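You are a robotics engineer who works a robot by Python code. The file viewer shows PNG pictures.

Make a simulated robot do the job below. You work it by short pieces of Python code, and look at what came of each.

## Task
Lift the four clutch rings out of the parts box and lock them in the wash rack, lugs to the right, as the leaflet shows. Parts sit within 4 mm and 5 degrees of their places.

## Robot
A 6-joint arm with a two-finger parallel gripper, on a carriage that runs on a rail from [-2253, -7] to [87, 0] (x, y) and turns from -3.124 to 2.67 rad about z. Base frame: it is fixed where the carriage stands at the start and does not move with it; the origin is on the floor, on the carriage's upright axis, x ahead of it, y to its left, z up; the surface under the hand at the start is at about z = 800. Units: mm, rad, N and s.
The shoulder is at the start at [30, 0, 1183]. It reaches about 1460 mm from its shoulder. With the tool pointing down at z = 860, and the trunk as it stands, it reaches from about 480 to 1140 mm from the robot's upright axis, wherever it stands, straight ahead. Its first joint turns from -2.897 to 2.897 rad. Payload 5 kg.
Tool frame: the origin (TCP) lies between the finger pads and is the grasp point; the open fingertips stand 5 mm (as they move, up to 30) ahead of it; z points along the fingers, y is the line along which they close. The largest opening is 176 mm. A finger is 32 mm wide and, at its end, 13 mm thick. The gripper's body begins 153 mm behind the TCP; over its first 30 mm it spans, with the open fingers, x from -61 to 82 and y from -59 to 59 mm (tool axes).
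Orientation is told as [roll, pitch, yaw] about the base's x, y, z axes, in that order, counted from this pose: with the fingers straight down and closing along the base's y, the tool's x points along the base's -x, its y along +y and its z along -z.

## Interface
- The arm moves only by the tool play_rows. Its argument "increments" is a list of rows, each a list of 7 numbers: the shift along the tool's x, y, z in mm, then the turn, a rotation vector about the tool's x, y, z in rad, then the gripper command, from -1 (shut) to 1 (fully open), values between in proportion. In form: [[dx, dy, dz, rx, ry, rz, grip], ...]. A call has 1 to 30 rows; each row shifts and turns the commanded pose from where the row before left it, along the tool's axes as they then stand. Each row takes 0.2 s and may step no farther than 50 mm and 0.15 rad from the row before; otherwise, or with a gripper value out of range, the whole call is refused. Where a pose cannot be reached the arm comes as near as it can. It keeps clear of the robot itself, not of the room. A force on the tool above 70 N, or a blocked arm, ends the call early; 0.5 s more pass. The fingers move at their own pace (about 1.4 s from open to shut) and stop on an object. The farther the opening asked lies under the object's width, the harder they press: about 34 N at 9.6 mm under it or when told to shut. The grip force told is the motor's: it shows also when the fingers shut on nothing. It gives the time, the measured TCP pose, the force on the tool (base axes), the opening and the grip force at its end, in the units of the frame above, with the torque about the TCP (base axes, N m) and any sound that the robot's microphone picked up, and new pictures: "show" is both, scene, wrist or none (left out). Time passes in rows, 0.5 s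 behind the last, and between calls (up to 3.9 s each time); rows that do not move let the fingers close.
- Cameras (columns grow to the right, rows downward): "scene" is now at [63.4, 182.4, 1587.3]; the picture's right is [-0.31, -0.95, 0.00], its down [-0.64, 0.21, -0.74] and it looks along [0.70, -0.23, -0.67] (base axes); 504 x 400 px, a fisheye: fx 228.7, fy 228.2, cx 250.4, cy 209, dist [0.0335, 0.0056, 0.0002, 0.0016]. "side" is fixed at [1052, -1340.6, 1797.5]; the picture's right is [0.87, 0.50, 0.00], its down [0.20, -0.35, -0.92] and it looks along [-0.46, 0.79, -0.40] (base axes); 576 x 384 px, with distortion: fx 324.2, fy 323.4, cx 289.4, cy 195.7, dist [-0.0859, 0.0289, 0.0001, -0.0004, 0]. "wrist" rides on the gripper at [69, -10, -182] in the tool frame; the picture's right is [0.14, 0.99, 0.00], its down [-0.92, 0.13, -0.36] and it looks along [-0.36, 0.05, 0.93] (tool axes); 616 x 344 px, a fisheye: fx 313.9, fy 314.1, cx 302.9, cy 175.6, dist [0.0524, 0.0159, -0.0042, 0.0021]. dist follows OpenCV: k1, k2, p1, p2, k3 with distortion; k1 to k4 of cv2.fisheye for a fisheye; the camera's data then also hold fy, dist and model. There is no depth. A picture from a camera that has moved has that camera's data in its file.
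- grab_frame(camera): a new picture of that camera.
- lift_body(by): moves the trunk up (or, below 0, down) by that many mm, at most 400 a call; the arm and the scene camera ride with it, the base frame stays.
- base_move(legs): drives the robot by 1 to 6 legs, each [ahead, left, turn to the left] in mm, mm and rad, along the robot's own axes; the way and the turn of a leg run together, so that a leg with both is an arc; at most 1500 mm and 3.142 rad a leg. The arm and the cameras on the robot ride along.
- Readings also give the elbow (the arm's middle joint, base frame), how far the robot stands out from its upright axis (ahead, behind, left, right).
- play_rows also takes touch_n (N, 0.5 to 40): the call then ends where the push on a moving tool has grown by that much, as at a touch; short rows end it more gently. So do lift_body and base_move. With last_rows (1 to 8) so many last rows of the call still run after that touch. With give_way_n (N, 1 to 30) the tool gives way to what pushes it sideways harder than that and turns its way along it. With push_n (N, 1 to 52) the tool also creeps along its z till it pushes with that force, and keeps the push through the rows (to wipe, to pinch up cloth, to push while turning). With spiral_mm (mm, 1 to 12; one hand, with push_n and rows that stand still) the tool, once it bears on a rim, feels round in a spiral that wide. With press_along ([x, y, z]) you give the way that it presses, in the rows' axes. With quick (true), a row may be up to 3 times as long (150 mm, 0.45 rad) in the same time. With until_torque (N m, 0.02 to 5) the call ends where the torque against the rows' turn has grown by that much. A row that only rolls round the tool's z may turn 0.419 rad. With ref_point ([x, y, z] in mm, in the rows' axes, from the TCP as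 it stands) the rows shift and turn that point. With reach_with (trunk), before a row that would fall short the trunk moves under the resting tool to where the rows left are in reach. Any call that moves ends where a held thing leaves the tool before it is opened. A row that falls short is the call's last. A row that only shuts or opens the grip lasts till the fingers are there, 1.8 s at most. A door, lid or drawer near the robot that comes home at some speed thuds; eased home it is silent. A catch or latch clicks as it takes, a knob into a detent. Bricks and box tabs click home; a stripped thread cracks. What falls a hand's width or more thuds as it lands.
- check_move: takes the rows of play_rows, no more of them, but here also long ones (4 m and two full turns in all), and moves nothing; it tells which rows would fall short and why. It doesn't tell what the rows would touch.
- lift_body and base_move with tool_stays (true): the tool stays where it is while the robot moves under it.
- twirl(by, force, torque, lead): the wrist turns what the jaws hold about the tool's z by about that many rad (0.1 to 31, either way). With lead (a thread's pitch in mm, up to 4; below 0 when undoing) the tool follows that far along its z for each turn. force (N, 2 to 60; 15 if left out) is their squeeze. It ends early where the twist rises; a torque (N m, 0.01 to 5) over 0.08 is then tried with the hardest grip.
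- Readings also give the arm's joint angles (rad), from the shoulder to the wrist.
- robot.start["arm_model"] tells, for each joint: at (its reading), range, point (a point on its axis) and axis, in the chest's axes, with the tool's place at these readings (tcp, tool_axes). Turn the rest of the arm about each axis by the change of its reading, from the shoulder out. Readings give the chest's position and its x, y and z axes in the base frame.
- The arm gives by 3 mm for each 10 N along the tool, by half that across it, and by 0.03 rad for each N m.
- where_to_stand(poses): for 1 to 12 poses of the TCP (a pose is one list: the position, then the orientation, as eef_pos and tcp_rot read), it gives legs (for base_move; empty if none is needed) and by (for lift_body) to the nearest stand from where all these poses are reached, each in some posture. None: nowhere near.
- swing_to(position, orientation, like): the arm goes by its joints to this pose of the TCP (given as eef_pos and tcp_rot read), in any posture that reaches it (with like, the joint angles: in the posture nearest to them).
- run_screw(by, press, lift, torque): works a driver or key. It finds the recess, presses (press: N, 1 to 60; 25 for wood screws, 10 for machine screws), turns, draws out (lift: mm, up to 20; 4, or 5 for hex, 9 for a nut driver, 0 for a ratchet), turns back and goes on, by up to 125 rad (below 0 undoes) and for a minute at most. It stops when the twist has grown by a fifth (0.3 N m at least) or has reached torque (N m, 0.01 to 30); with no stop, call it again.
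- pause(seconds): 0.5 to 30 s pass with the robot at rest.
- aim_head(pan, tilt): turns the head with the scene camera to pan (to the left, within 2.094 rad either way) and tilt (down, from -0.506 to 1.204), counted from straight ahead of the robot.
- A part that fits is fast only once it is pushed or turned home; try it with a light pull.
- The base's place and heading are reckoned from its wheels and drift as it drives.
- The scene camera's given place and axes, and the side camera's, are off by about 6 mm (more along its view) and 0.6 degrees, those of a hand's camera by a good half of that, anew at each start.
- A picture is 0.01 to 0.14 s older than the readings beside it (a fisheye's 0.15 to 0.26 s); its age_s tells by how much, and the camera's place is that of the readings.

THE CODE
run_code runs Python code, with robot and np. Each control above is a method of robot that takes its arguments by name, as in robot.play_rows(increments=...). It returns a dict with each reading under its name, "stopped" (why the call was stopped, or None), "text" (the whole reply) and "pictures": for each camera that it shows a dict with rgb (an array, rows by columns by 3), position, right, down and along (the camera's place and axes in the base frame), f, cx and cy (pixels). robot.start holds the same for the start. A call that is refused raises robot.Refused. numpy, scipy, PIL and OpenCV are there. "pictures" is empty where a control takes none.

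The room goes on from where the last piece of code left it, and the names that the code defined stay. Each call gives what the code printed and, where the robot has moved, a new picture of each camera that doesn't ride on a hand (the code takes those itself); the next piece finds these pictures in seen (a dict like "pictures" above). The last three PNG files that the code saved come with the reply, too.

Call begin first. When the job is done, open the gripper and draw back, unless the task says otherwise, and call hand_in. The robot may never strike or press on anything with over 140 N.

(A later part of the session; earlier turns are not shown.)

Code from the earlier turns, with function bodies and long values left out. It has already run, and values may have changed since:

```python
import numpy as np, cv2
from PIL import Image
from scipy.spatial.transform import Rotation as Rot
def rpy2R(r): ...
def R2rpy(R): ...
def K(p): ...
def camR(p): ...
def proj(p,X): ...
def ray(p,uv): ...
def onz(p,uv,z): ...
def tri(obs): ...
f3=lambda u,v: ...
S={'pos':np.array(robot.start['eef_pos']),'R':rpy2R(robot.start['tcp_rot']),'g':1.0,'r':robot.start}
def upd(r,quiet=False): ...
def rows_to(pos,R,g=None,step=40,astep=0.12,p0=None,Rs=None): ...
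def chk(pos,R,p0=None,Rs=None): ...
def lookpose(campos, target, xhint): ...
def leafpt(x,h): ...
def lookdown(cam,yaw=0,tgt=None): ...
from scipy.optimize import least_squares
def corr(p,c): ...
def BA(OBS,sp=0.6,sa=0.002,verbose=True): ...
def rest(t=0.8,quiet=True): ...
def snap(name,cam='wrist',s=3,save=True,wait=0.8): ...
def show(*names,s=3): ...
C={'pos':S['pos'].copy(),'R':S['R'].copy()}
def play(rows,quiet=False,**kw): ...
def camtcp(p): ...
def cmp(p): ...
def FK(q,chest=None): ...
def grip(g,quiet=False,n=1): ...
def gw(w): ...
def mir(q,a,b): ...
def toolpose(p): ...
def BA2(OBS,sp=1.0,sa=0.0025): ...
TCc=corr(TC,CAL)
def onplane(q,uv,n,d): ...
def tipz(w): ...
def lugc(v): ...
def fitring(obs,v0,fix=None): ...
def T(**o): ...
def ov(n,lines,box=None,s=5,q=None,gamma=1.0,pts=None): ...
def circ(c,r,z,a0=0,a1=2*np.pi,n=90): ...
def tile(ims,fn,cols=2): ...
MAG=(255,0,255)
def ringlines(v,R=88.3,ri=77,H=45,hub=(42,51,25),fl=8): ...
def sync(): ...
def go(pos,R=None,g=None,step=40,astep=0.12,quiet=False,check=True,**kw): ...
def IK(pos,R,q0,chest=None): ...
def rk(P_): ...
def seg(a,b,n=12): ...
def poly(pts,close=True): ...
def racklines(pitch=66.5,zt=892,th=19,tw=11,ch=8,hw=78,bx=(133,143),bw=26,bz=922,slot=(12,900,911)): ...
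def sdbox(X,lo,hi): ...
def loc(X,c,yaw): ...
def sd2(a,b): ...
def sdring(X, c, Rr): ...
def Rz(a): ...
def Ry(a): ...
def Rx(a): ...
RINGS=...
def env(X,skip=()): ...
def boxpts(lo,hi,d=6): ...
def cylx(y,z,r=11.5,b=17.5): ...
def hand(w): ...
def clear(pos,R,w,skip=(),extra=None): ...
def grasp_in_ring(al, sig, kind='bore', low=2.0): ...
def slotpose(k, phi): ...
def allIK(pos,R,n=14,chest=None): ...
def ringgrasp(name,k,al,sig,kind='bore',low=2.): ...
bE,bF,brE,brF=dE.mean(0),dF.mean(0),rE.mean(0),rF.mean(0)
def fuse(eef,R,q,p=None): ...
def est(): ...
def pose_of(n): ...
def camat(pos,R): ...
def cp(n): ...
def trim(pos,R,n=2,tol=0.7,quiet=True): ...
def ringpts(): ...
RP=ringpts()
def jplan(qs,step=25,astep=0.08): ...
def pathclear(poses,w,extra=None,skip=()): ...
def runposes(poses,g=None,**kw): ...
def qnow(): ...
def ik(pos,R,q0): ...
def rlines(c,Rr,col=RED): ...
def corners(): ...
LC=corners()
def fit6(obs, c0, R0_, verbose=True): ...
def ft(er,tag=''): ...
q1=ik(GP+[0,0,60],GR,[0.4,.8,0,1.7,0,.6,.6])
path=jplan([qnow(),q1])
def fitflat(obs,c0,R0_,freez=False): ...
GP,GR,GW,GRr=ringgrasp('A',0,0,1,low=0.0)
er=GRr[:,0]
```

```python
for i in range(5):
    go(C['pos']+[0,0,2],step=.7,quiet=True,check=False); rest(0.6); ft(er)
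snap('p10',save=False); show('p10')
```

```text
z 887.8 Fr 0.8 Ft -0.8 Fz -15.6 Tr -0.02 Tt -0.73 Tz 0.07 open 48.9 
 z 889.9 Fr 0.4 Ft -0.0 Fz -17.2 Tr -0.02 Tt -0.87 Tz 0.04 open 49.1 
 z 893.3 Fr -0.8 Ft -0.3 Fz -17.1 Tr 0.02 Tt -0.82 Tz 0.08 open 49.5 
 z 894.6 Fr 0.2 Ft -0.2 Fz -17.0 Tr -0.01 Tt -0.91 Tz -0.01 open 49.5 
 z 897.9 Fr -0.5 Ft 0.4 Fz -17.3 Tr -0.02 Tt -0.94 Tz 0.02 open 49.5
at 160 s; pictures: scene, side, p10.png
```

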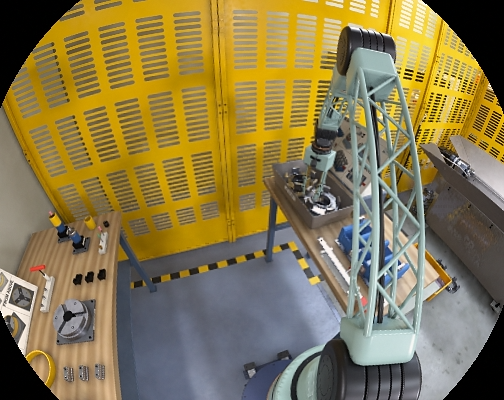

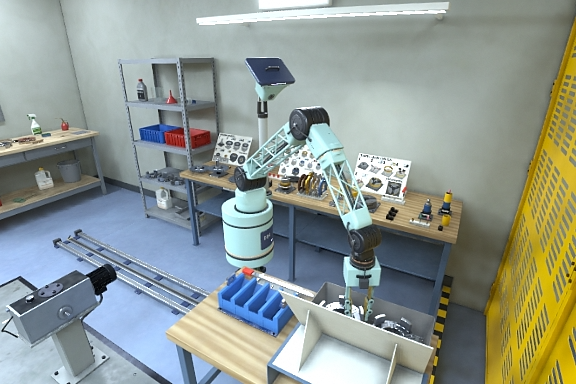

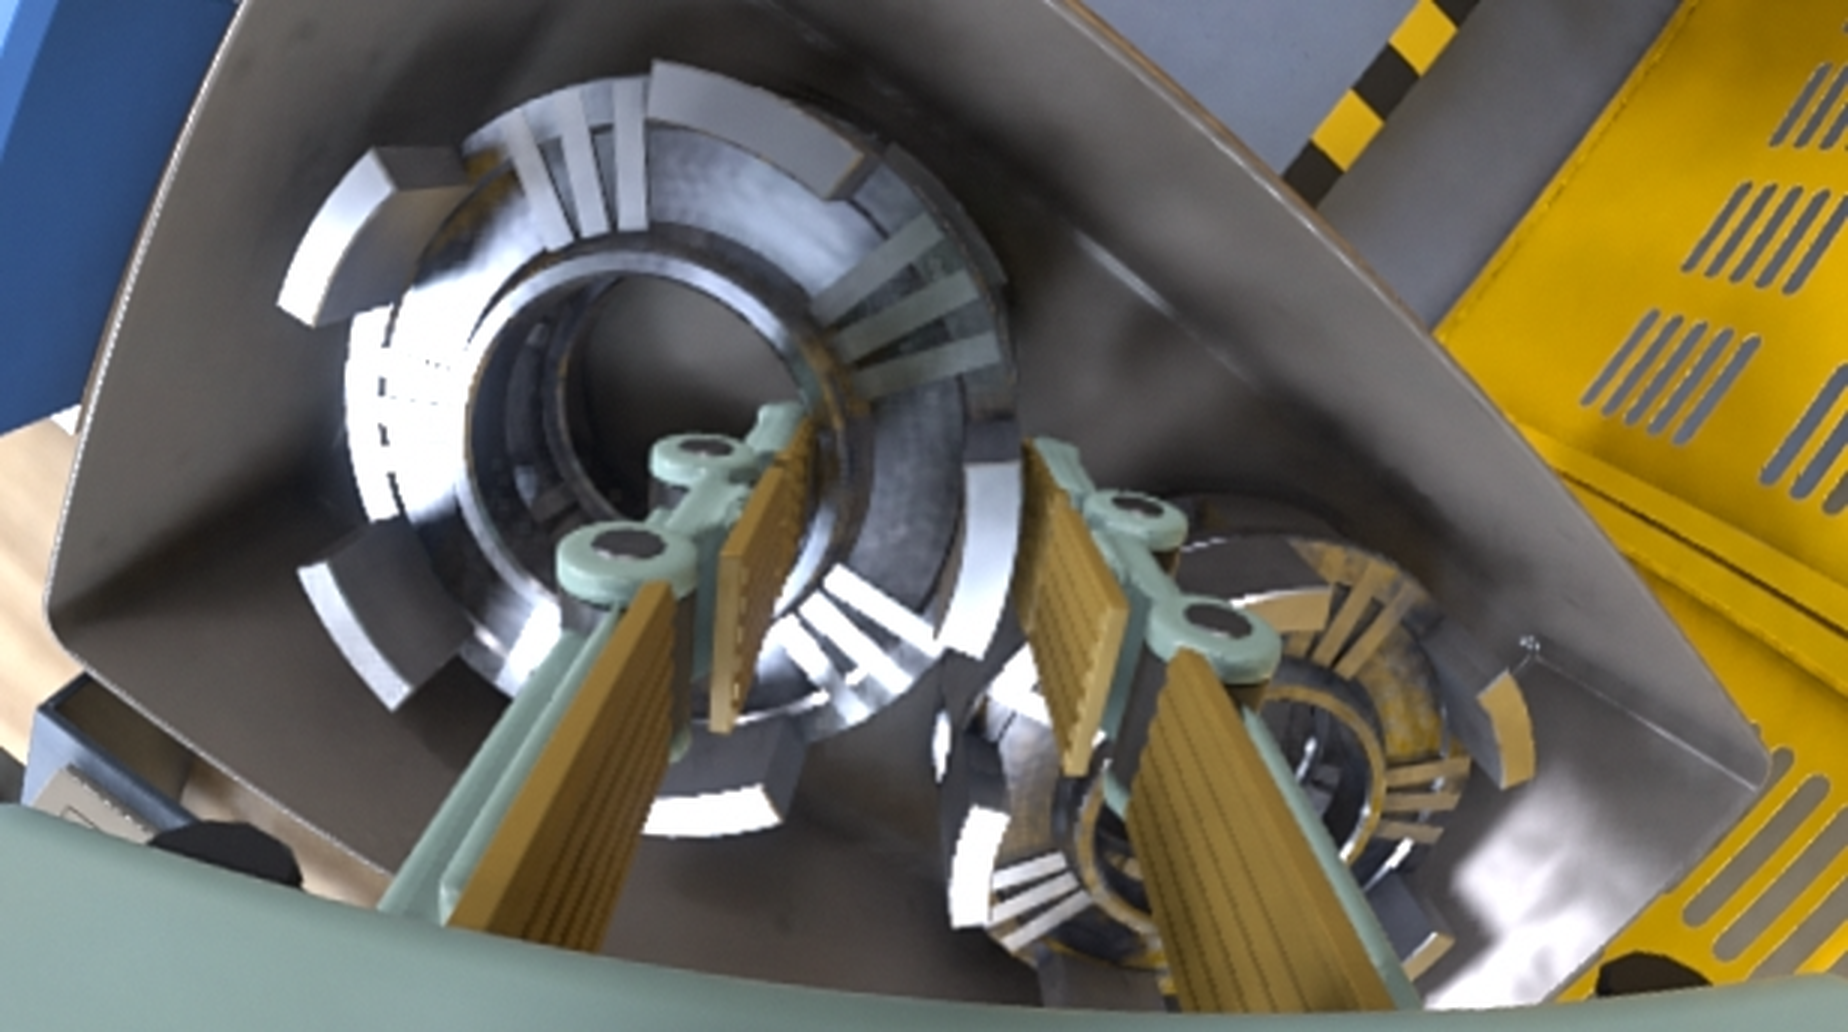

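```python
for i in range(12):
    go(C['pos']-[0,0,3 if i<5 else 1.5],step=1,quiet=True,check=False); 
    if i>=4:
        rest(0.6); ft(er)
        if S['r']['mean force'][2]>-2: break
grip(gw(GW+12),n=2); rest(0.6,False)
snap('p11',save=False)
Image.fromarray(ov('p11',rlines(*RINGS['A']),box=(0,0,616,344),s=3,gamma=.8)).save('o1.png')
def gpose(sig,low=0.):   # tool in ring frame, upright bore grip
    return grasp_in_ring(0,sig,'bore',low)
def follow(poses,q0):
    out=[];q=np.array(q0,float)
    for p,R in poses:
        q2,e=IK(p-bF,R,q)
        if e>.5: print('IK fail',e,q2,p); break
        out.append((p,R,q2)); q=q2
    return out
def pivot_poses(c,Rr,pg,Rg,ths,lift=lambda t:0,back=lambda t:0):
    piv=c-88*Rr[:,0]; out=[]
    for t in ths:
        Q=Rot.from_rotvec(-Rr[:,1]*np.radians(t)).as_matrix(); c2=piv+Q@(c-piv)+[0,0,lift(t)]+Rr[:,0]*back(t); R2=Q@Rr
        out.append((c2+R2@pg,R2@Rg))
    return out
pg,Rg,w=gpose(1)
held=(RP-pg)@Rg
pp=follow(pivot_poses(RINGS['A'][0],GRr,pg,Rg,np.arange(0,91,10),lambda t:max(0,t-38)*2.),qnow())
for t,(p,R,q) in zip(np.arange(0,91,10),pp): print(t,p,q,clear(p,R,49,('A',),held)[:3])
for sig in(1,-1):
  pg_,Rg_,w=gpose(sig)
  for k in(1,4):
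    c,Rr=slotpose(k,0); print(sig,k,c+Rr@pg_,allIK(c+Rr@pg_,Rr@Rg_),allIK(c+Rr@pg_+[0,0,130],Rr@Rg_))
```

```text
z 883.7 Fr 0.6 Ft 1.0 Fz -8.1 Tr -0.06 Tt 0.31 Tz -0.08 open 48.8 
 z 883.1 Fr 2.4 Ft -0.1 Fz -7.7 Tr -0.04 Tt 0.36 Tz 0.04 open 48.8 
 z 882.4 Fr 0.6 Ft -2.1 Fz -5.1 Tr -0.35 Tt 0.13 Tz 0.10 open 48.8 
 z 882.2 Fr 1.6 Ft -2.5 Fz -0.7 Tr -0.30 Tt 0.17 Tz 0.27 open 48.8 
t 169.6 pos [805.4, -383.7, 881.2] rot [0.005, 0.001, -1.062] F [0.9, 0.3, -0.2] T [0.01, 0.02, 0.02] open 60.3 gf 0.0 stop None
    {'mean force': [1.01, -0.39, -0.42], 'joint angles': [0.459, 0.895, 0.0, 1.571, 0.005, 0.675, 0.597], "joints allow a turn about the tool's z of": [2.269, -3.491]}
t 170.2 pos [805.4, -383.7, 881.2] rot [0.005, 0.001, -1.062] F [-0.1, -0.5, -0.7] T [-0.03, -0.01, -0.02] open 60.3 gf 0.1 stop None
    {'mean force': [0.31, 0.5, 0.09], 'joint angles': [0.459, 0.895, 0.0, 1.571, 0.007, 0.675, 0.595]}
0 [ 808.03 -383.46  878.  ] [0.46 0.9  0.   1.56 0.   0.67 0.6 ] [(0.0, 'x:A2'), (6.6, 'f:A2'), (9.3, 'f:B')]
10 [ 801.48 -387.15  903.88] [0.52 0.84 0.   1.66 0.28 0.57 0.3 ] [(1.5, 'x:A2'), (21.5, 'x:box'), (28.1, 'f:B')]
20 [ 791.13 -393.01  928.07] [ 0.6   0.8   0.    1.74  0.65  0.53 -0.09] [(1.5, 'x:A2'), (16.1, 'x:box'), (37.6, 'x:B')]
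30 [ 777.27 -400.84  949.82] [ 0.68  0.78  0.    1.81  1.    0.58 -0.49] [(1.6, 'x:A2'), (9.0, 'x:box'), (43.7, 'x:stand')]
40 [ 760.34 -410.41  972.48] [ 0.76  0.77  0.    1.87  1.25  0.7  -0.78] [(2.7, 'x:box'), (4.4, 'x:A2'), (39.0, 'x:stand')]
50 [ 740.85 -421.42 1007.48] [ 0.84  0.76  0.    1.91  1.38  0.87 -0.96] [(0.3, 'x:box'), (24.1, 'x:A2'), (34.4, 'x:stand')]
60 [ 719.38 -433.56 1038.36] [ 0.92  0.78  0.    1.94  1.45  1.04 -1.08] [(8.7, 'x:box'), (33.8, 'x:stand'), (38.5, 'x:leaf')]
70 [ 696.59 -446.43 1064.8 ] [ 0.99  0.81  0.    1.95  1.5   1.22 -1.16] [(21.6, 'x:box'), (39.1, 'x:stand'), (42.5, 'x:leaf')]
80 [ 673.18 -459.67 1086.59] [ 1.05  0.86  0.    1.95  1.52  1.4  -1.23] [(36.2, 'x:box'), (46.1, 'x:stand'), (46.6, 'x:leaf')]
90 [ 649.85 -472.85 1103.69] [ 1.09  0.92  0.    1.94  1.53  1.58 -1.29] [(50.6, 'x:leaf'), (51.2, 'x:box'), (54.2, 'x:stand')]
1 1 [ 495.25 -476.93  966.69] [array([ 1.3 ,  1.12,  0.  ,  2.35,  1.82,  1.65, -1.88]), array([ 1.3 ,  1.12,  0.  ,  2.35, -1.32, -1.65,  1.26])] [array([ 1.3 ,  0.87,  0.  ,  2.43, -1.31, -1.61,  1.42]), array([ 1.3 ,  0.87,  0.  ,  2.43,  1.83,  1.61, -1.72])]
1 4 [ 295.75 -477.73  966.69] [array([ 1.71,  1.12,  0.  ,  2.37, -1.71, -1.52,  1.22]), array([ 1.71,  1.12,  0.  ,  2.37,  1.44,  1.52, -1.92])] [array([ 1.71,  0.87,  0.  ,  2.46,  1.43,  1.54, -1.75]), array([ 1.71,  0.87,  0.  ,  2.46, -1.71, -1.54,  1.39])]
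-1 1 [ 495.25 -476.93  966.69] [array([1.3 , 1.12, 0.  , 2.35, 1.82, 1.65, 1.26]), array([ 1.3 ,  1.12,  0.  ,  2.35, -1.32, -1.65, -1.88])] [array([1.3 , 0.87, 0.  , 2.43, 1.83, 1.61, 1.42]), array([ 1.3 ,  0.87,  0.  ,  2.43, -1.31, -1.61, -1.72])]
-1 4 [ 295.75 -477.73  966.69] [array([ 1.71,  1.12,  0.  ,  2.37, -1.71, -1.52, -1.92]), array([1.71, 1.12, 0.  , 2.37, 1.44, 1.52, 1.22])] [array([1.71, 0.87, 0.  , 2.46, 1.43, 1.54, 1.39]), array([ 1.71,  0.87,  0.  ,  2.46, -1.71, -1.54, -1.75])]
at 171 s; pictures: scene, side, o1.png
```

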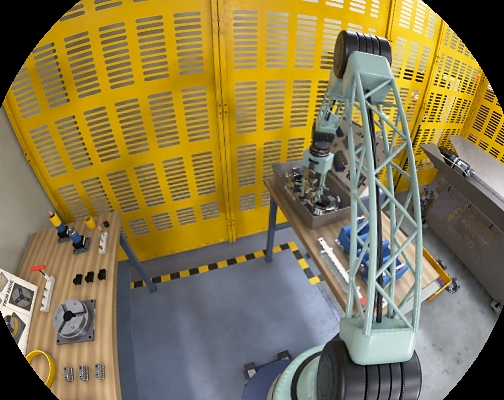

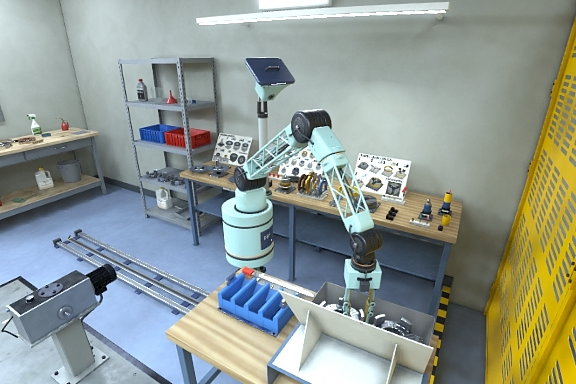

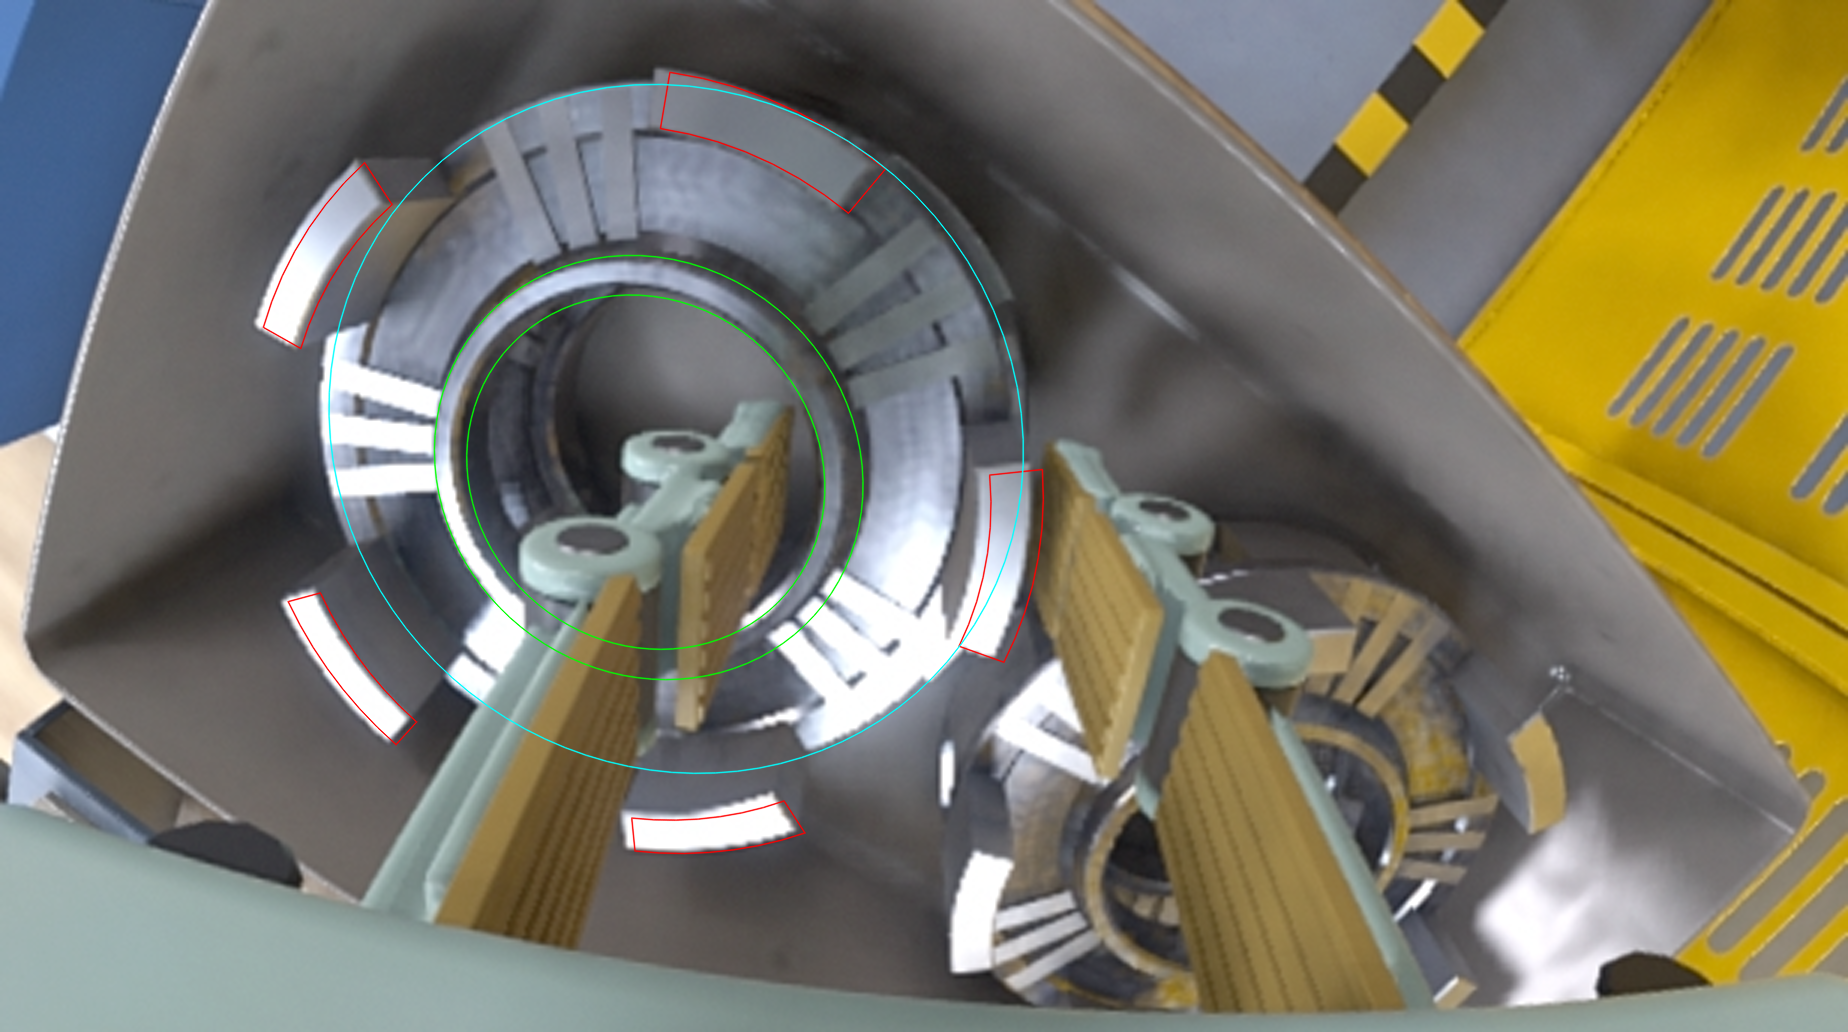

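```python
RINGS['A']=fitflat([(cp('p11'),[(656,67),(356,160),(255,322),(282,600),(314,591),(391,740),(409,719),(625,849),(795,832),(775,799),(993,659),(1031,464),(976,468)])],*RINGS['A'])
RINGS['A2']=(np.array([754,-415,804.]),Rz(np.radians(-2)))
GP,GR,GW,GRr=ringgrasp('A',0,0,1,low=-1.0)
sync(); p,Re=est(); go(C['pos']+GP-p,GR@Re.T@C['R'],step=1.5,touch_n=6); trim(GP,GR,n=1)
grip(-1); rest(0.6); er=GRr[:,0]; ft(er,'closed')
OFF=C['pos']-est()[0]; OFFR=C['R']@est()[1].T; print(OFF)
def runoff(poses,**kw): return runposes([(p+OFF,OFFR@R,q) for p,R,q in poses],**kw)
pg,Rg,w=gpose(1,-1.)
cA=RINGS['A'][0].copy()
lift=lambda t:np.interp(t,[0,3,32,38,41,50,90],[0,7,7,20,45,60,95]); back=lambda t:np.interp(t,[0,15,34,45,90],[0,0,5,9,25])
held=(RP-pg)@Rg
TH=np.r_[np.arange(1,32.1,1.),np.arange(32.5,41.1,.5),np.arange(42,91,2.)]
pp=follow(pivot_poses(cA,GRr,pg,Rg,TH,lift,back),qnow())
print([(t,clear(p,R,49,('A','A2'),held)[0]) for t,(p,R,q) in list(zip(TH,pp))[::5]])
runoff(pp[:10]); rest(.6); ft(er,'10deg')
runoff(pp[10:21]); rest(.6); ft(er,'21deg')
runoff(pp[21:32]); rest(.6); ft(er,'32deg'); snap('p12')
```

```text
fit [ 750.43 -415.49  848.  ] spin 29.6 rms 0.51 max 0.99
t 172.8 pos [805.5, -384.8, 876.6] rot [0.005, 0.001, -1.06] F [-0.2, 0.4, 0.4] T [-0.01, 0.03, -0.02] open 60.3 gf 0.5 stop None
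    {'joint angles': [0.463, 0.902, 0.0, 1.566, 0.007, 0.672, 0.592], "joints allow a turn about the tool's z of": [2.269, -3.491]}
  trim err [-0.16  0.47  0.38] [-2.37  3.93  6.07]
t 175.7 pos [806.5, -384.9, 878.8] rot [-0.004, 0.001, -1.055] F [1.2, 4.5, 5.3] T [0.48, -0.17, 0.27] open 49.0 gf 33.5 stop None
    {'mean force': [1.03, 2.33, 4.16], 'joint angles': [0.459, 0.904, 0.0, 1.562, -0.003, 0.681, 0.599], "joints allow a turn about the tool's z of": [2.269, -3.491]}
closed z 878.9 Fr 3.0 Ft 2.7 Fz 4.8 Tr 0.29 Tt 0.11 Tz -0.28 open 49.0 
[-2.08 -1.49 -3.3 ]
[(np.float64(1.0), (13.3, 'f:B')), (np.float64(6.0), (20.6, 'x:box')), (np.float64(11.0), (20.7, 'x:box')), (np.float64(16.0), (18.4, 'x:box')), (np.float64(21.0), (16.0, 'x:box')), (np.float64(26.0), (13.6, 'x:box')), (np.float64(31.0), (11.2, 'x:box')), (np.float64(34.0), (10.6, 'x:box')), (np.float64(36.5), (10.5, 'x:box')), (np.float64(39.0), (13.7, 'x:box')), (np.float64(42.0), (23.7, 'x:box')), (np.float64(52.0), (31.9, 'x:box')), (np.float64(62.0), (36.1, 'x:box')), (np.float64(72.0), (39.7, 'x:box')), (np.float64(82.0), (42.0, 'x:box'))]
t 178.7 pos [798.9, -389.1, 902.0] rot [0.178, 0.006, -1.053] F [-1.3, -0.7, -11.3] T [0.19, -0.13, -0.06] open 49.0 gf 33.1 stop None
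    {'joint angles': [0.529, 0.843, 0.0, 1.658, 0.291, 0.574, 0.286], "joints allow a turn about the tool's z of": [2.618, -3.316]}
10deg z 903.6 Fr -2.2 Ft 0.5 Fz -12.2 Tr 0.11 Tt 0.07 Tz -0.08 open 49.0 
t 181.8 pos [790.3, -394.7, 929.9] rot [0.364, 0.006, -1.051] F [-0.5, -3.3, -13.3] T [0.17, 0.08, 0.17] open 49.0 gf 33.0 stop None
    {'joint angles': [0.606, 0.798, 0.0, 1.744, 0.675, 0.543, -0.126], "joints allow a turn about the tool's z of": [3.142, -2.793]}
21deg z 930.7 Fr -1.9 Ft -0.8 Fz -13.7 Tr 0.10 Tt 0.19 Tz 0.00 open 49.0 
t 185.0 pos [775.7, -404.1, 953.4] rot [0.555, 0.001, -1.052] F [-4.2, -2.2, -13.4] T [-0.01, 0.12, 0.02] open 49.0 gf 33.8 stop None
    {'joint angles': [0.689, 0.775, 0.0, 1.82, 1.051, 0.604, -0.548], "joints allow a turn about the tool's z of": [3.491, -2.443]}
32deg z 953.8 Fr -4.6 Ft -0.4 Fz -14.7 Tr 0.09 Tt 0.17 Tz 0.08 open 49.0
at 186 s; pictures: scene, side, p12.png
```

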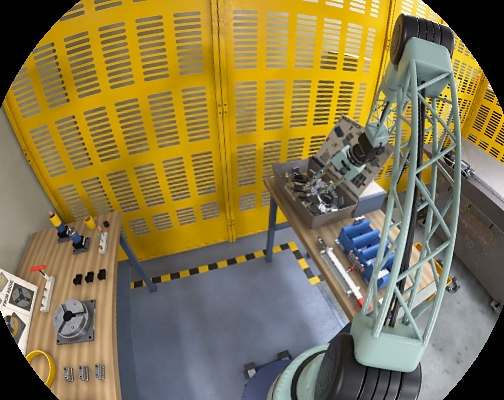

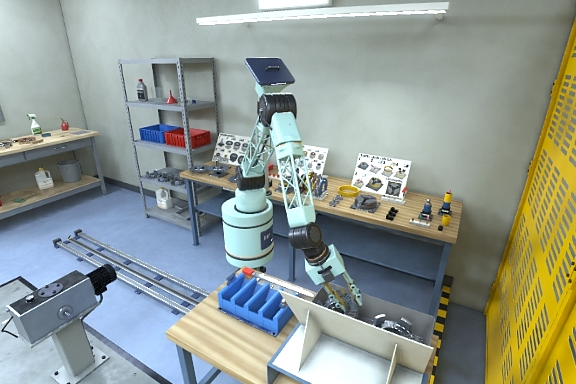

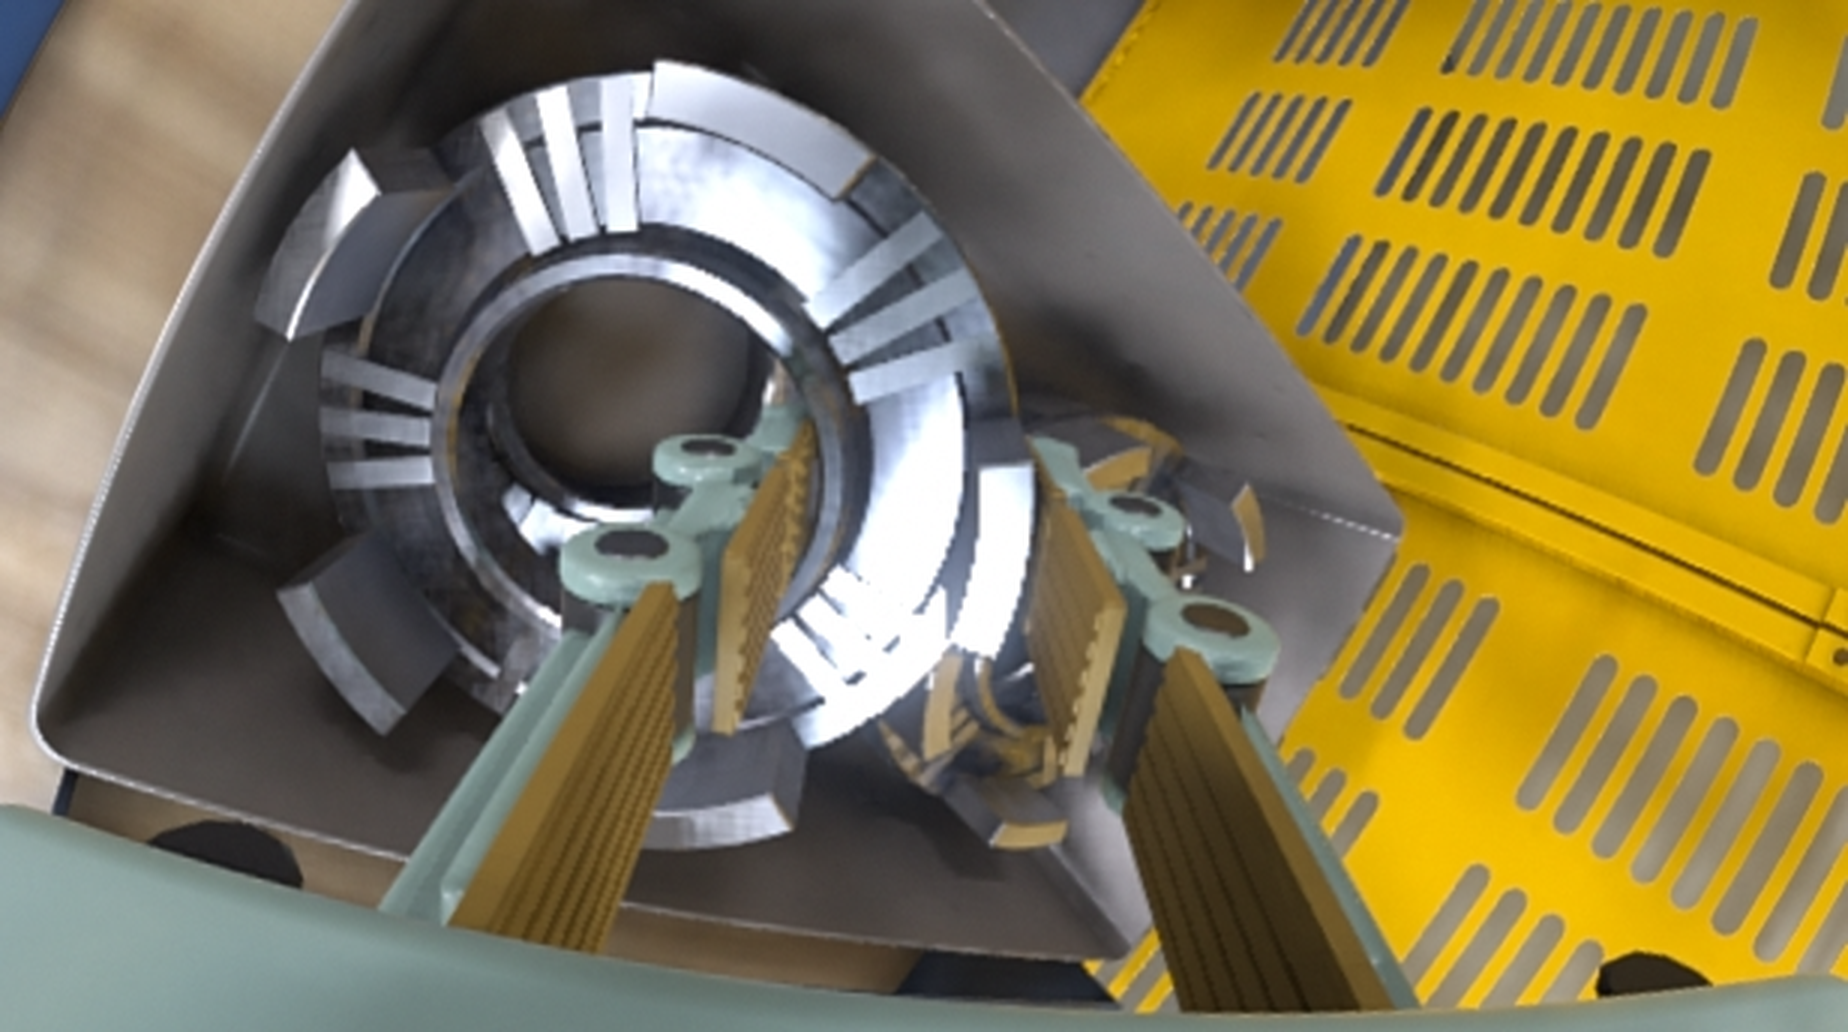

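```python
runoff(pp[32:44]); rest(.6); ft(er,'38deg')
runoff(pp[44:50]); rest(.6); ft(er,'41deg'); snap('p13')
```

```text
t 189.2 pos [767.9, -406.6, 975.4] rot [0.682, -0.002, -1.055] F [-2.6, 0.5, -19.0] T [0.52, -0.47, -0.03] open 49.0 gf 33.9 stop None
    {'joint angles': [0.744, 0.763, 0.0, 1.862, 1.23, 0.691, -0.745], "joints allow a turn about the tool's z of": [3.665, -2.269]}
38deg z 976.9 Fr -0.2 Ft 0.1 Fz -19.8 Tr -0.04 Tt -0.72 Tz -0.04 open 49.0 
t 192.1 pos [762.3, -410.0, 1010.8] rot [0.714, 0.002, -1.055] F [0.5, 0.6, -19.4] T [0.34, -0.62, -0.04] open 49.0 gf 33.1 stop None
    {'joint angles': [0.763, 0.724, 0.0, 1.866, 1.211, 0.735, -0.723], "joints allow a turn about the tool's z of": [3.665, -2.269]}
41deg z 1011.7 Fr -0.5 Ft 0.2 Fz -19.4 Tr 0.01 Tt -0.66 Tz 0.06 open 49.0
at 193 s; pictures: scene, side, p13.png
```

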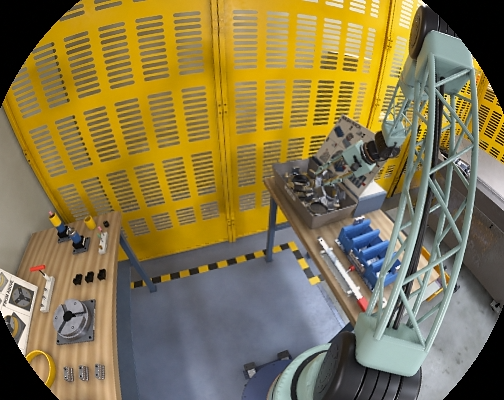

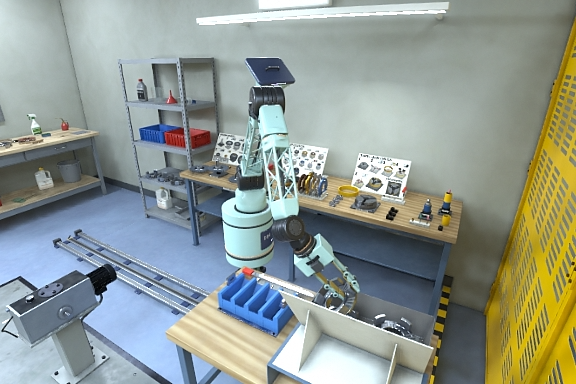

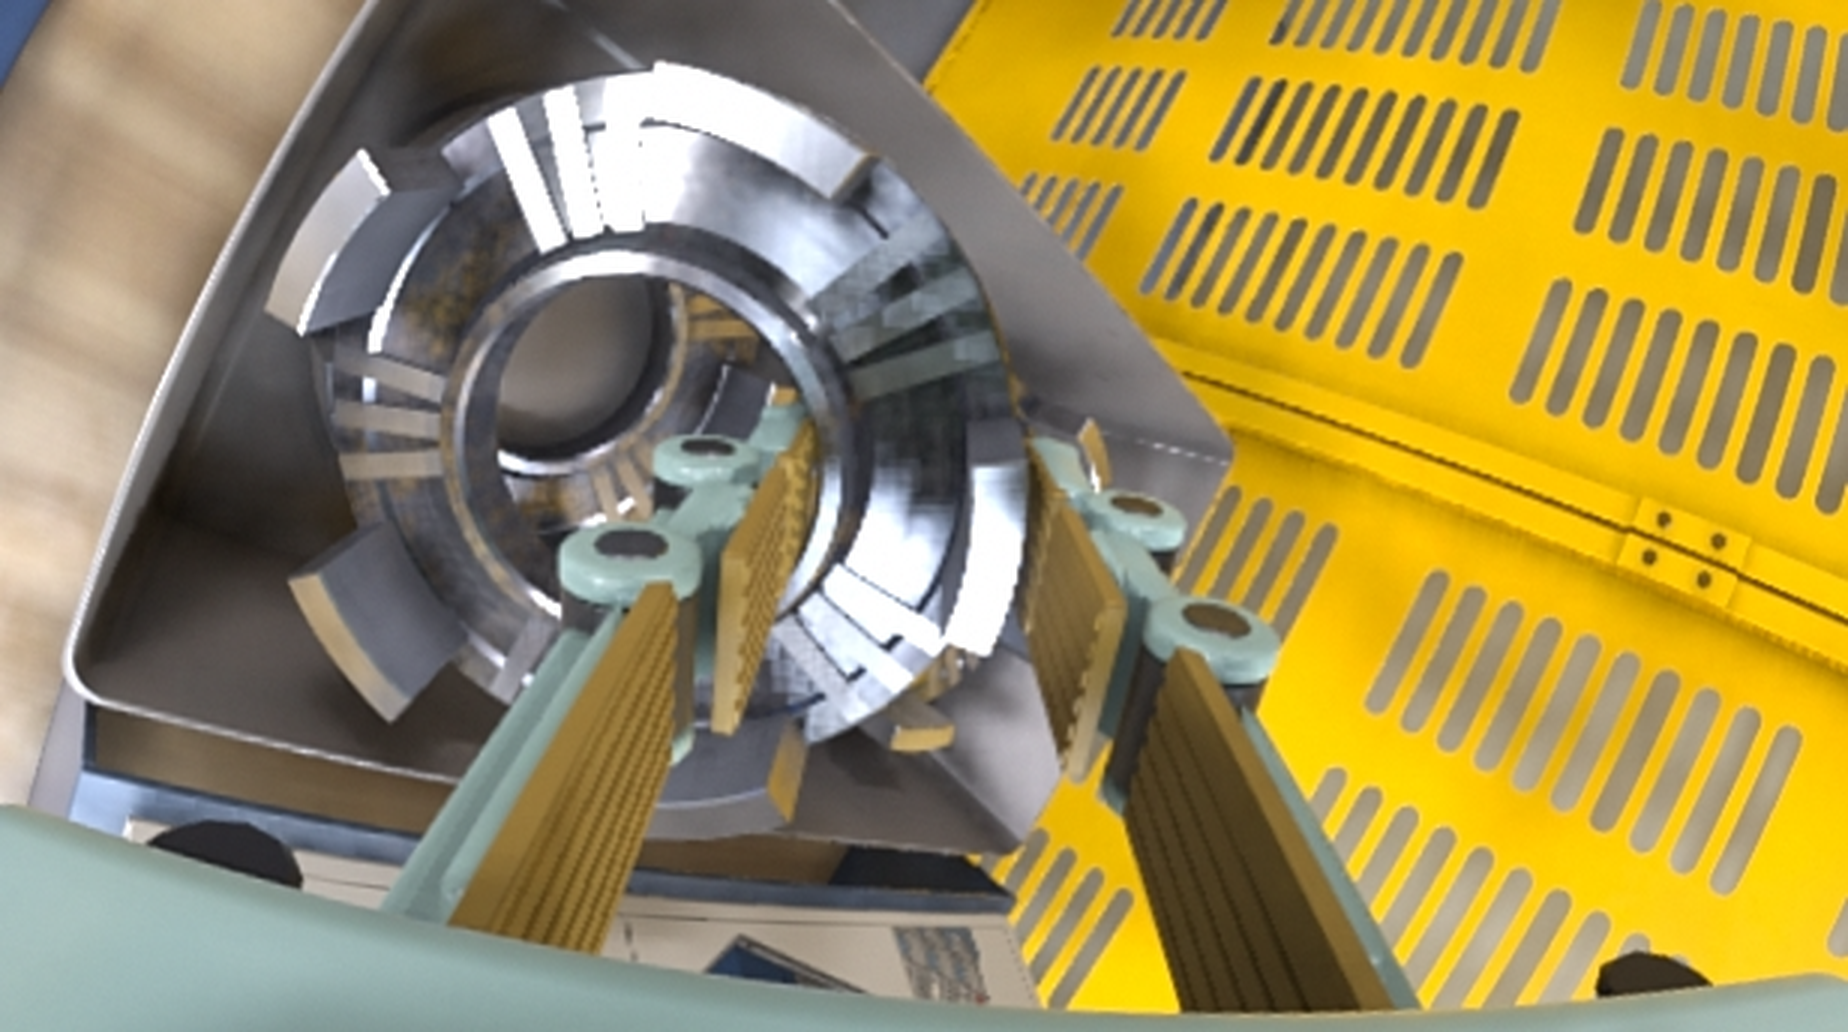

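```python
runoff(pp[50:]); rest(.6); ft(er,'90deg')
RINGS.pop('A')
def cartposes(p0,R0_,p1,R1,step=15,astep=.04):
    rv=Rot.from_matrix(R1@R0_.T).as_rotvec(); n=max(1,int(np.ceil(max(np.linalg.norm(p1-p0)/step,np.linalg.norm(rv)/astep))))
    n+=3; ts=np.arange(1,n+1)/n; ts=.5*ts+.5*(1-np.cos(np.pi*ts))/2
    return [(p0+(p1-p0)*t,Rot.from_rotvec(rv*t).as_matrix()@R0_) for t in ts]
def safe_to(p1,R1,w,held=None,skip=(),minclear=12,step=15,astep=.04,**kw):
    p0,R0_=est(); pp=follow(cartposes(p0,R0_,np.array(p1,float),R1,step,astep),qnow())
    assert np.linalg.norm(pp[-1][0]-p1)<1e-6
    c=pathclear(pp,w,held,skip); assert c>=minclear,c
    off=C['pos']-p0; offR=C['R']@R0_.T
    return runposes([(p+off,offR@R,q) for p,R,q in pp],**kw)
c,Rr=slotpose(1,0)
safe_to(c+Rr@pg+[0,0,135],Rr@Rg,49,held); trim(c+Rr@pg+[0,0,135],Rr@Rg,n=1); rest(.5,False); snap('p14')
```

```text
t 199.6 pos [670.4, -462.0, 1091.9] rot [1.556, 0.004, -1.05] F [-0.2, 0.2, -18.9] T [-0.25, 0.36, -0.02] open 49.0 gf 33.7 stop None
    {'joint angles': [1.059, 0.927, 0.0, 1.936, 1.557, 1.56, -1.288], "joints allow a turn about the tool's z of": [4.189, -1.571]}
90deg z 1092.9 Fr -0.0 Ft -0.2 Fz -19.6 Tr -0.04 Tt 0.43 Tz -0.03 open 49.0 
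 path n 17 min clear ((26.4, 'x:brk'), 12) tcp lo [ 496.25 -476.93 1093.17] hi [ 665.37 -461.24 1101.69]
t 204.1 pos [495.3, -478.7, 1102.3] rot [1.579, 0.01, -1.569] F [0.7, 2.1, -19.4] T [0.12, 0.44, 0.13] open 49.0 gf 33.9 stop None
    {'joint angles': [1.306, 0.862, 0.0, 2.428, 1.831, 1.616, -1.705], "joints allow a turn about the tool's z of": [4.712, -1.222]}
  trim err [-0.72 -0.05 -0.93] [ 1.61 -2.33 -4.08]
t 206.4 pos [495.2, -477.9, 1099.3] rot [1.573, 0.004, -1.573] F [0.0, -0.1, -19.3] T [0.02, 0.49, -0.01] open 49.0 gf 32.9 stop None
    {'mean force': [0.01, 0.11, -19.74], 'joint angles': [1.302, 0.864, 0.0, 2.433, 1.838, 1.614, -1.717]}
at 207 s; pictures: scene, side, p14.png
```

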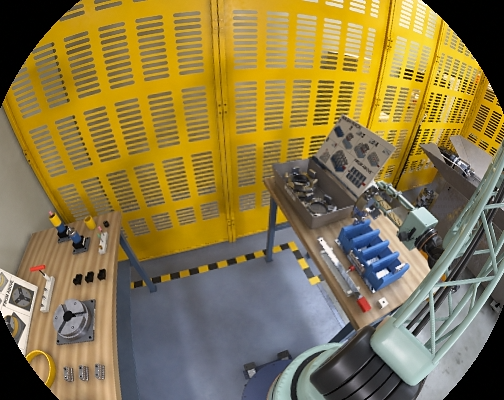

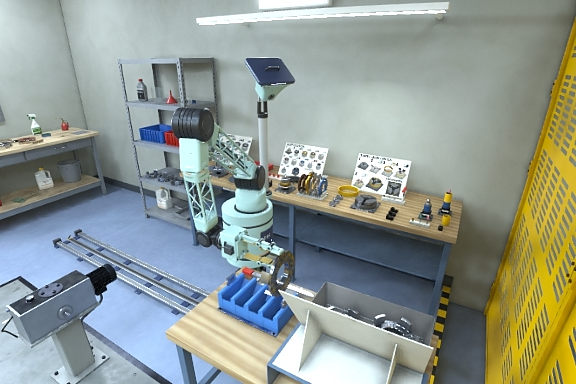

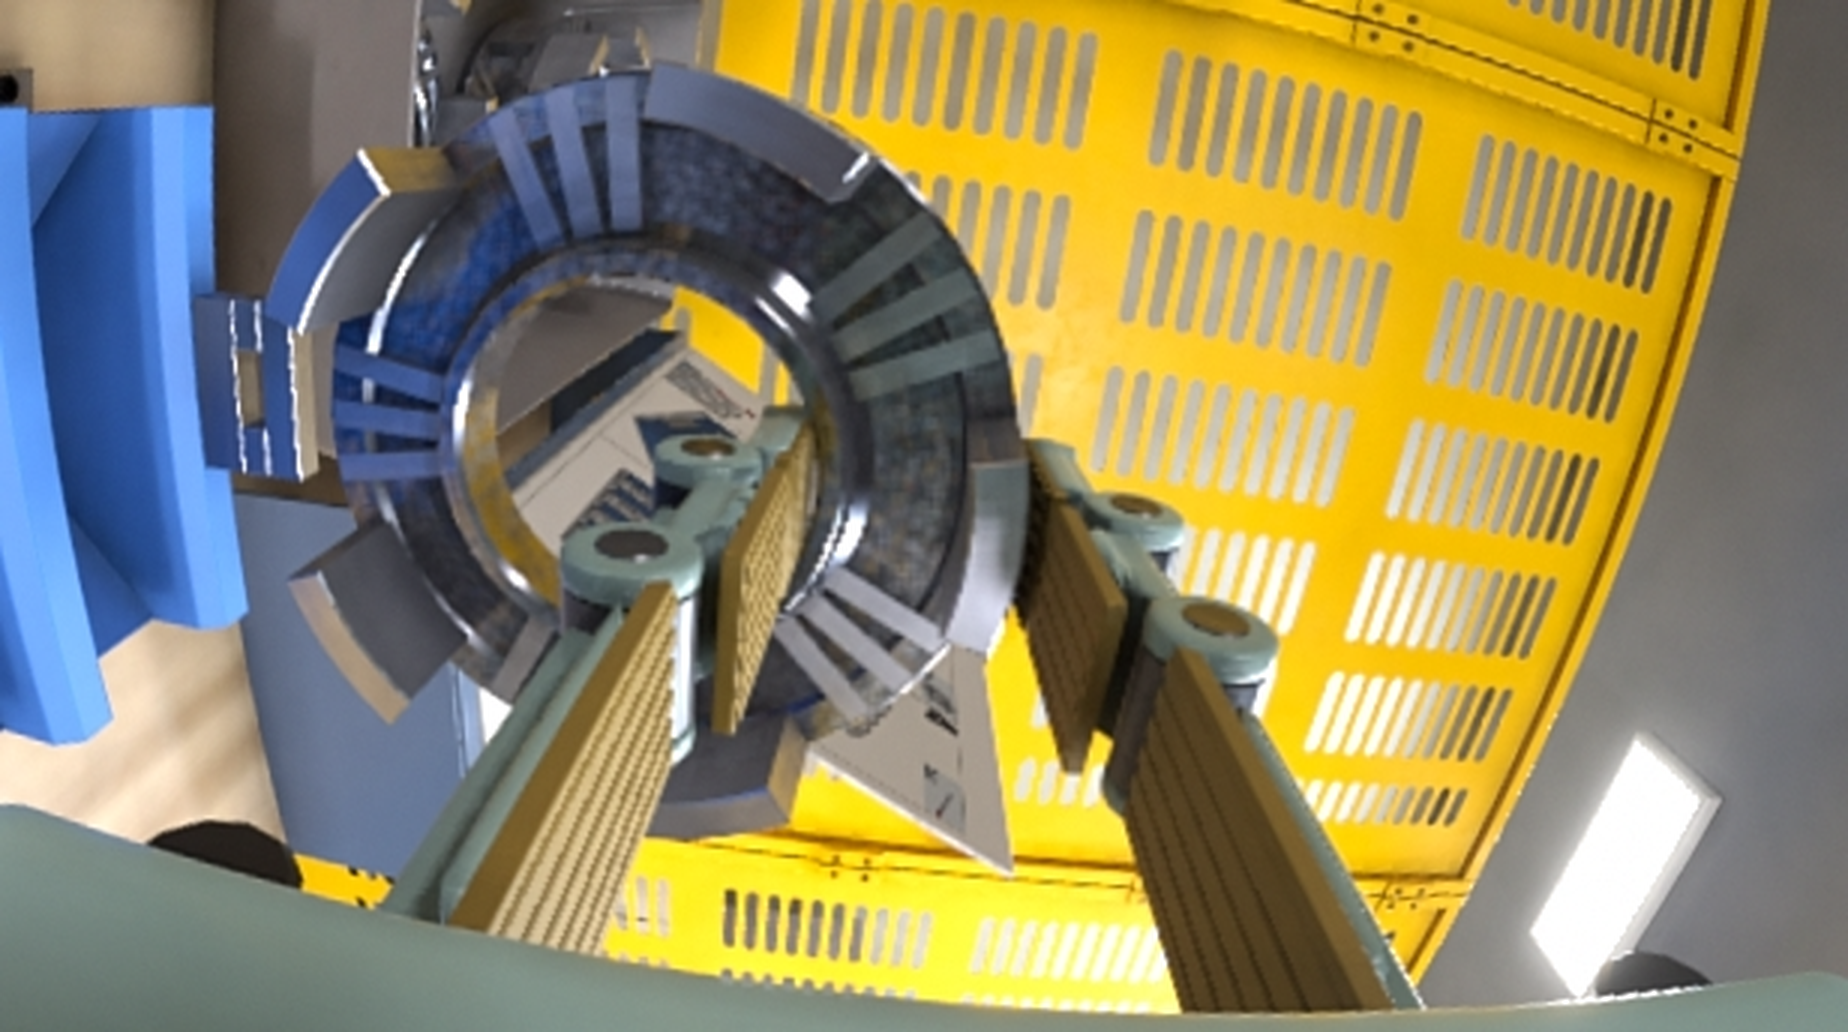

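```python
HC0=-Rg.T@pg; HR0=Rg.T
Hc,HR=fit6([(TCc,[(655,63),(868,153),(644,118),(360,151),(267,314),(386,193),(301,332),(289,580),(392,722),(321,570),(408,699),(781,821),(766,790),(1027,461),(988,656),(972,465),(946,643)])],HC0,HR0)
print('in hand',Hc,HR)
def tipinring(Hc,HR,w):
    G=np.array([[x,y,tipz(w)] for y in(-w/2,w/2) for x in(-16,16)]); return (G-Hc)@HR
print(tipinring(Hc,HR,49))
RL=racklines(zt=887,slot=(12,899,910))
p,Rt=pose_of('p14')
Image.fromarray(ov('p14',RL+rlines(p+Rt@Hc,Rt@HR,MAG),box=(0,0,380,300),s=4,gamma=.8)).save('o1.png')
```

```text
fit d [ 0.25 -0.67  7.68] rot(ring axes) deg [ 0.56 -2.62 -0.1 ] rms 0.70 max 2.60
in hand [  0.25 -64.36  36.68] [[-0.    1.   -0.01]
 [ 1.    0.   -0.05]
 [-0.05 -0.01 -1.  ]]
[[ 40.16 -16.12   5.  ]
 [ 40.09  15.88   4.69]
 [ 89.11 -16.04   2.76]
 [ 89.04  15.96   2.45]]
at 207 s; pictures: o1.png
```

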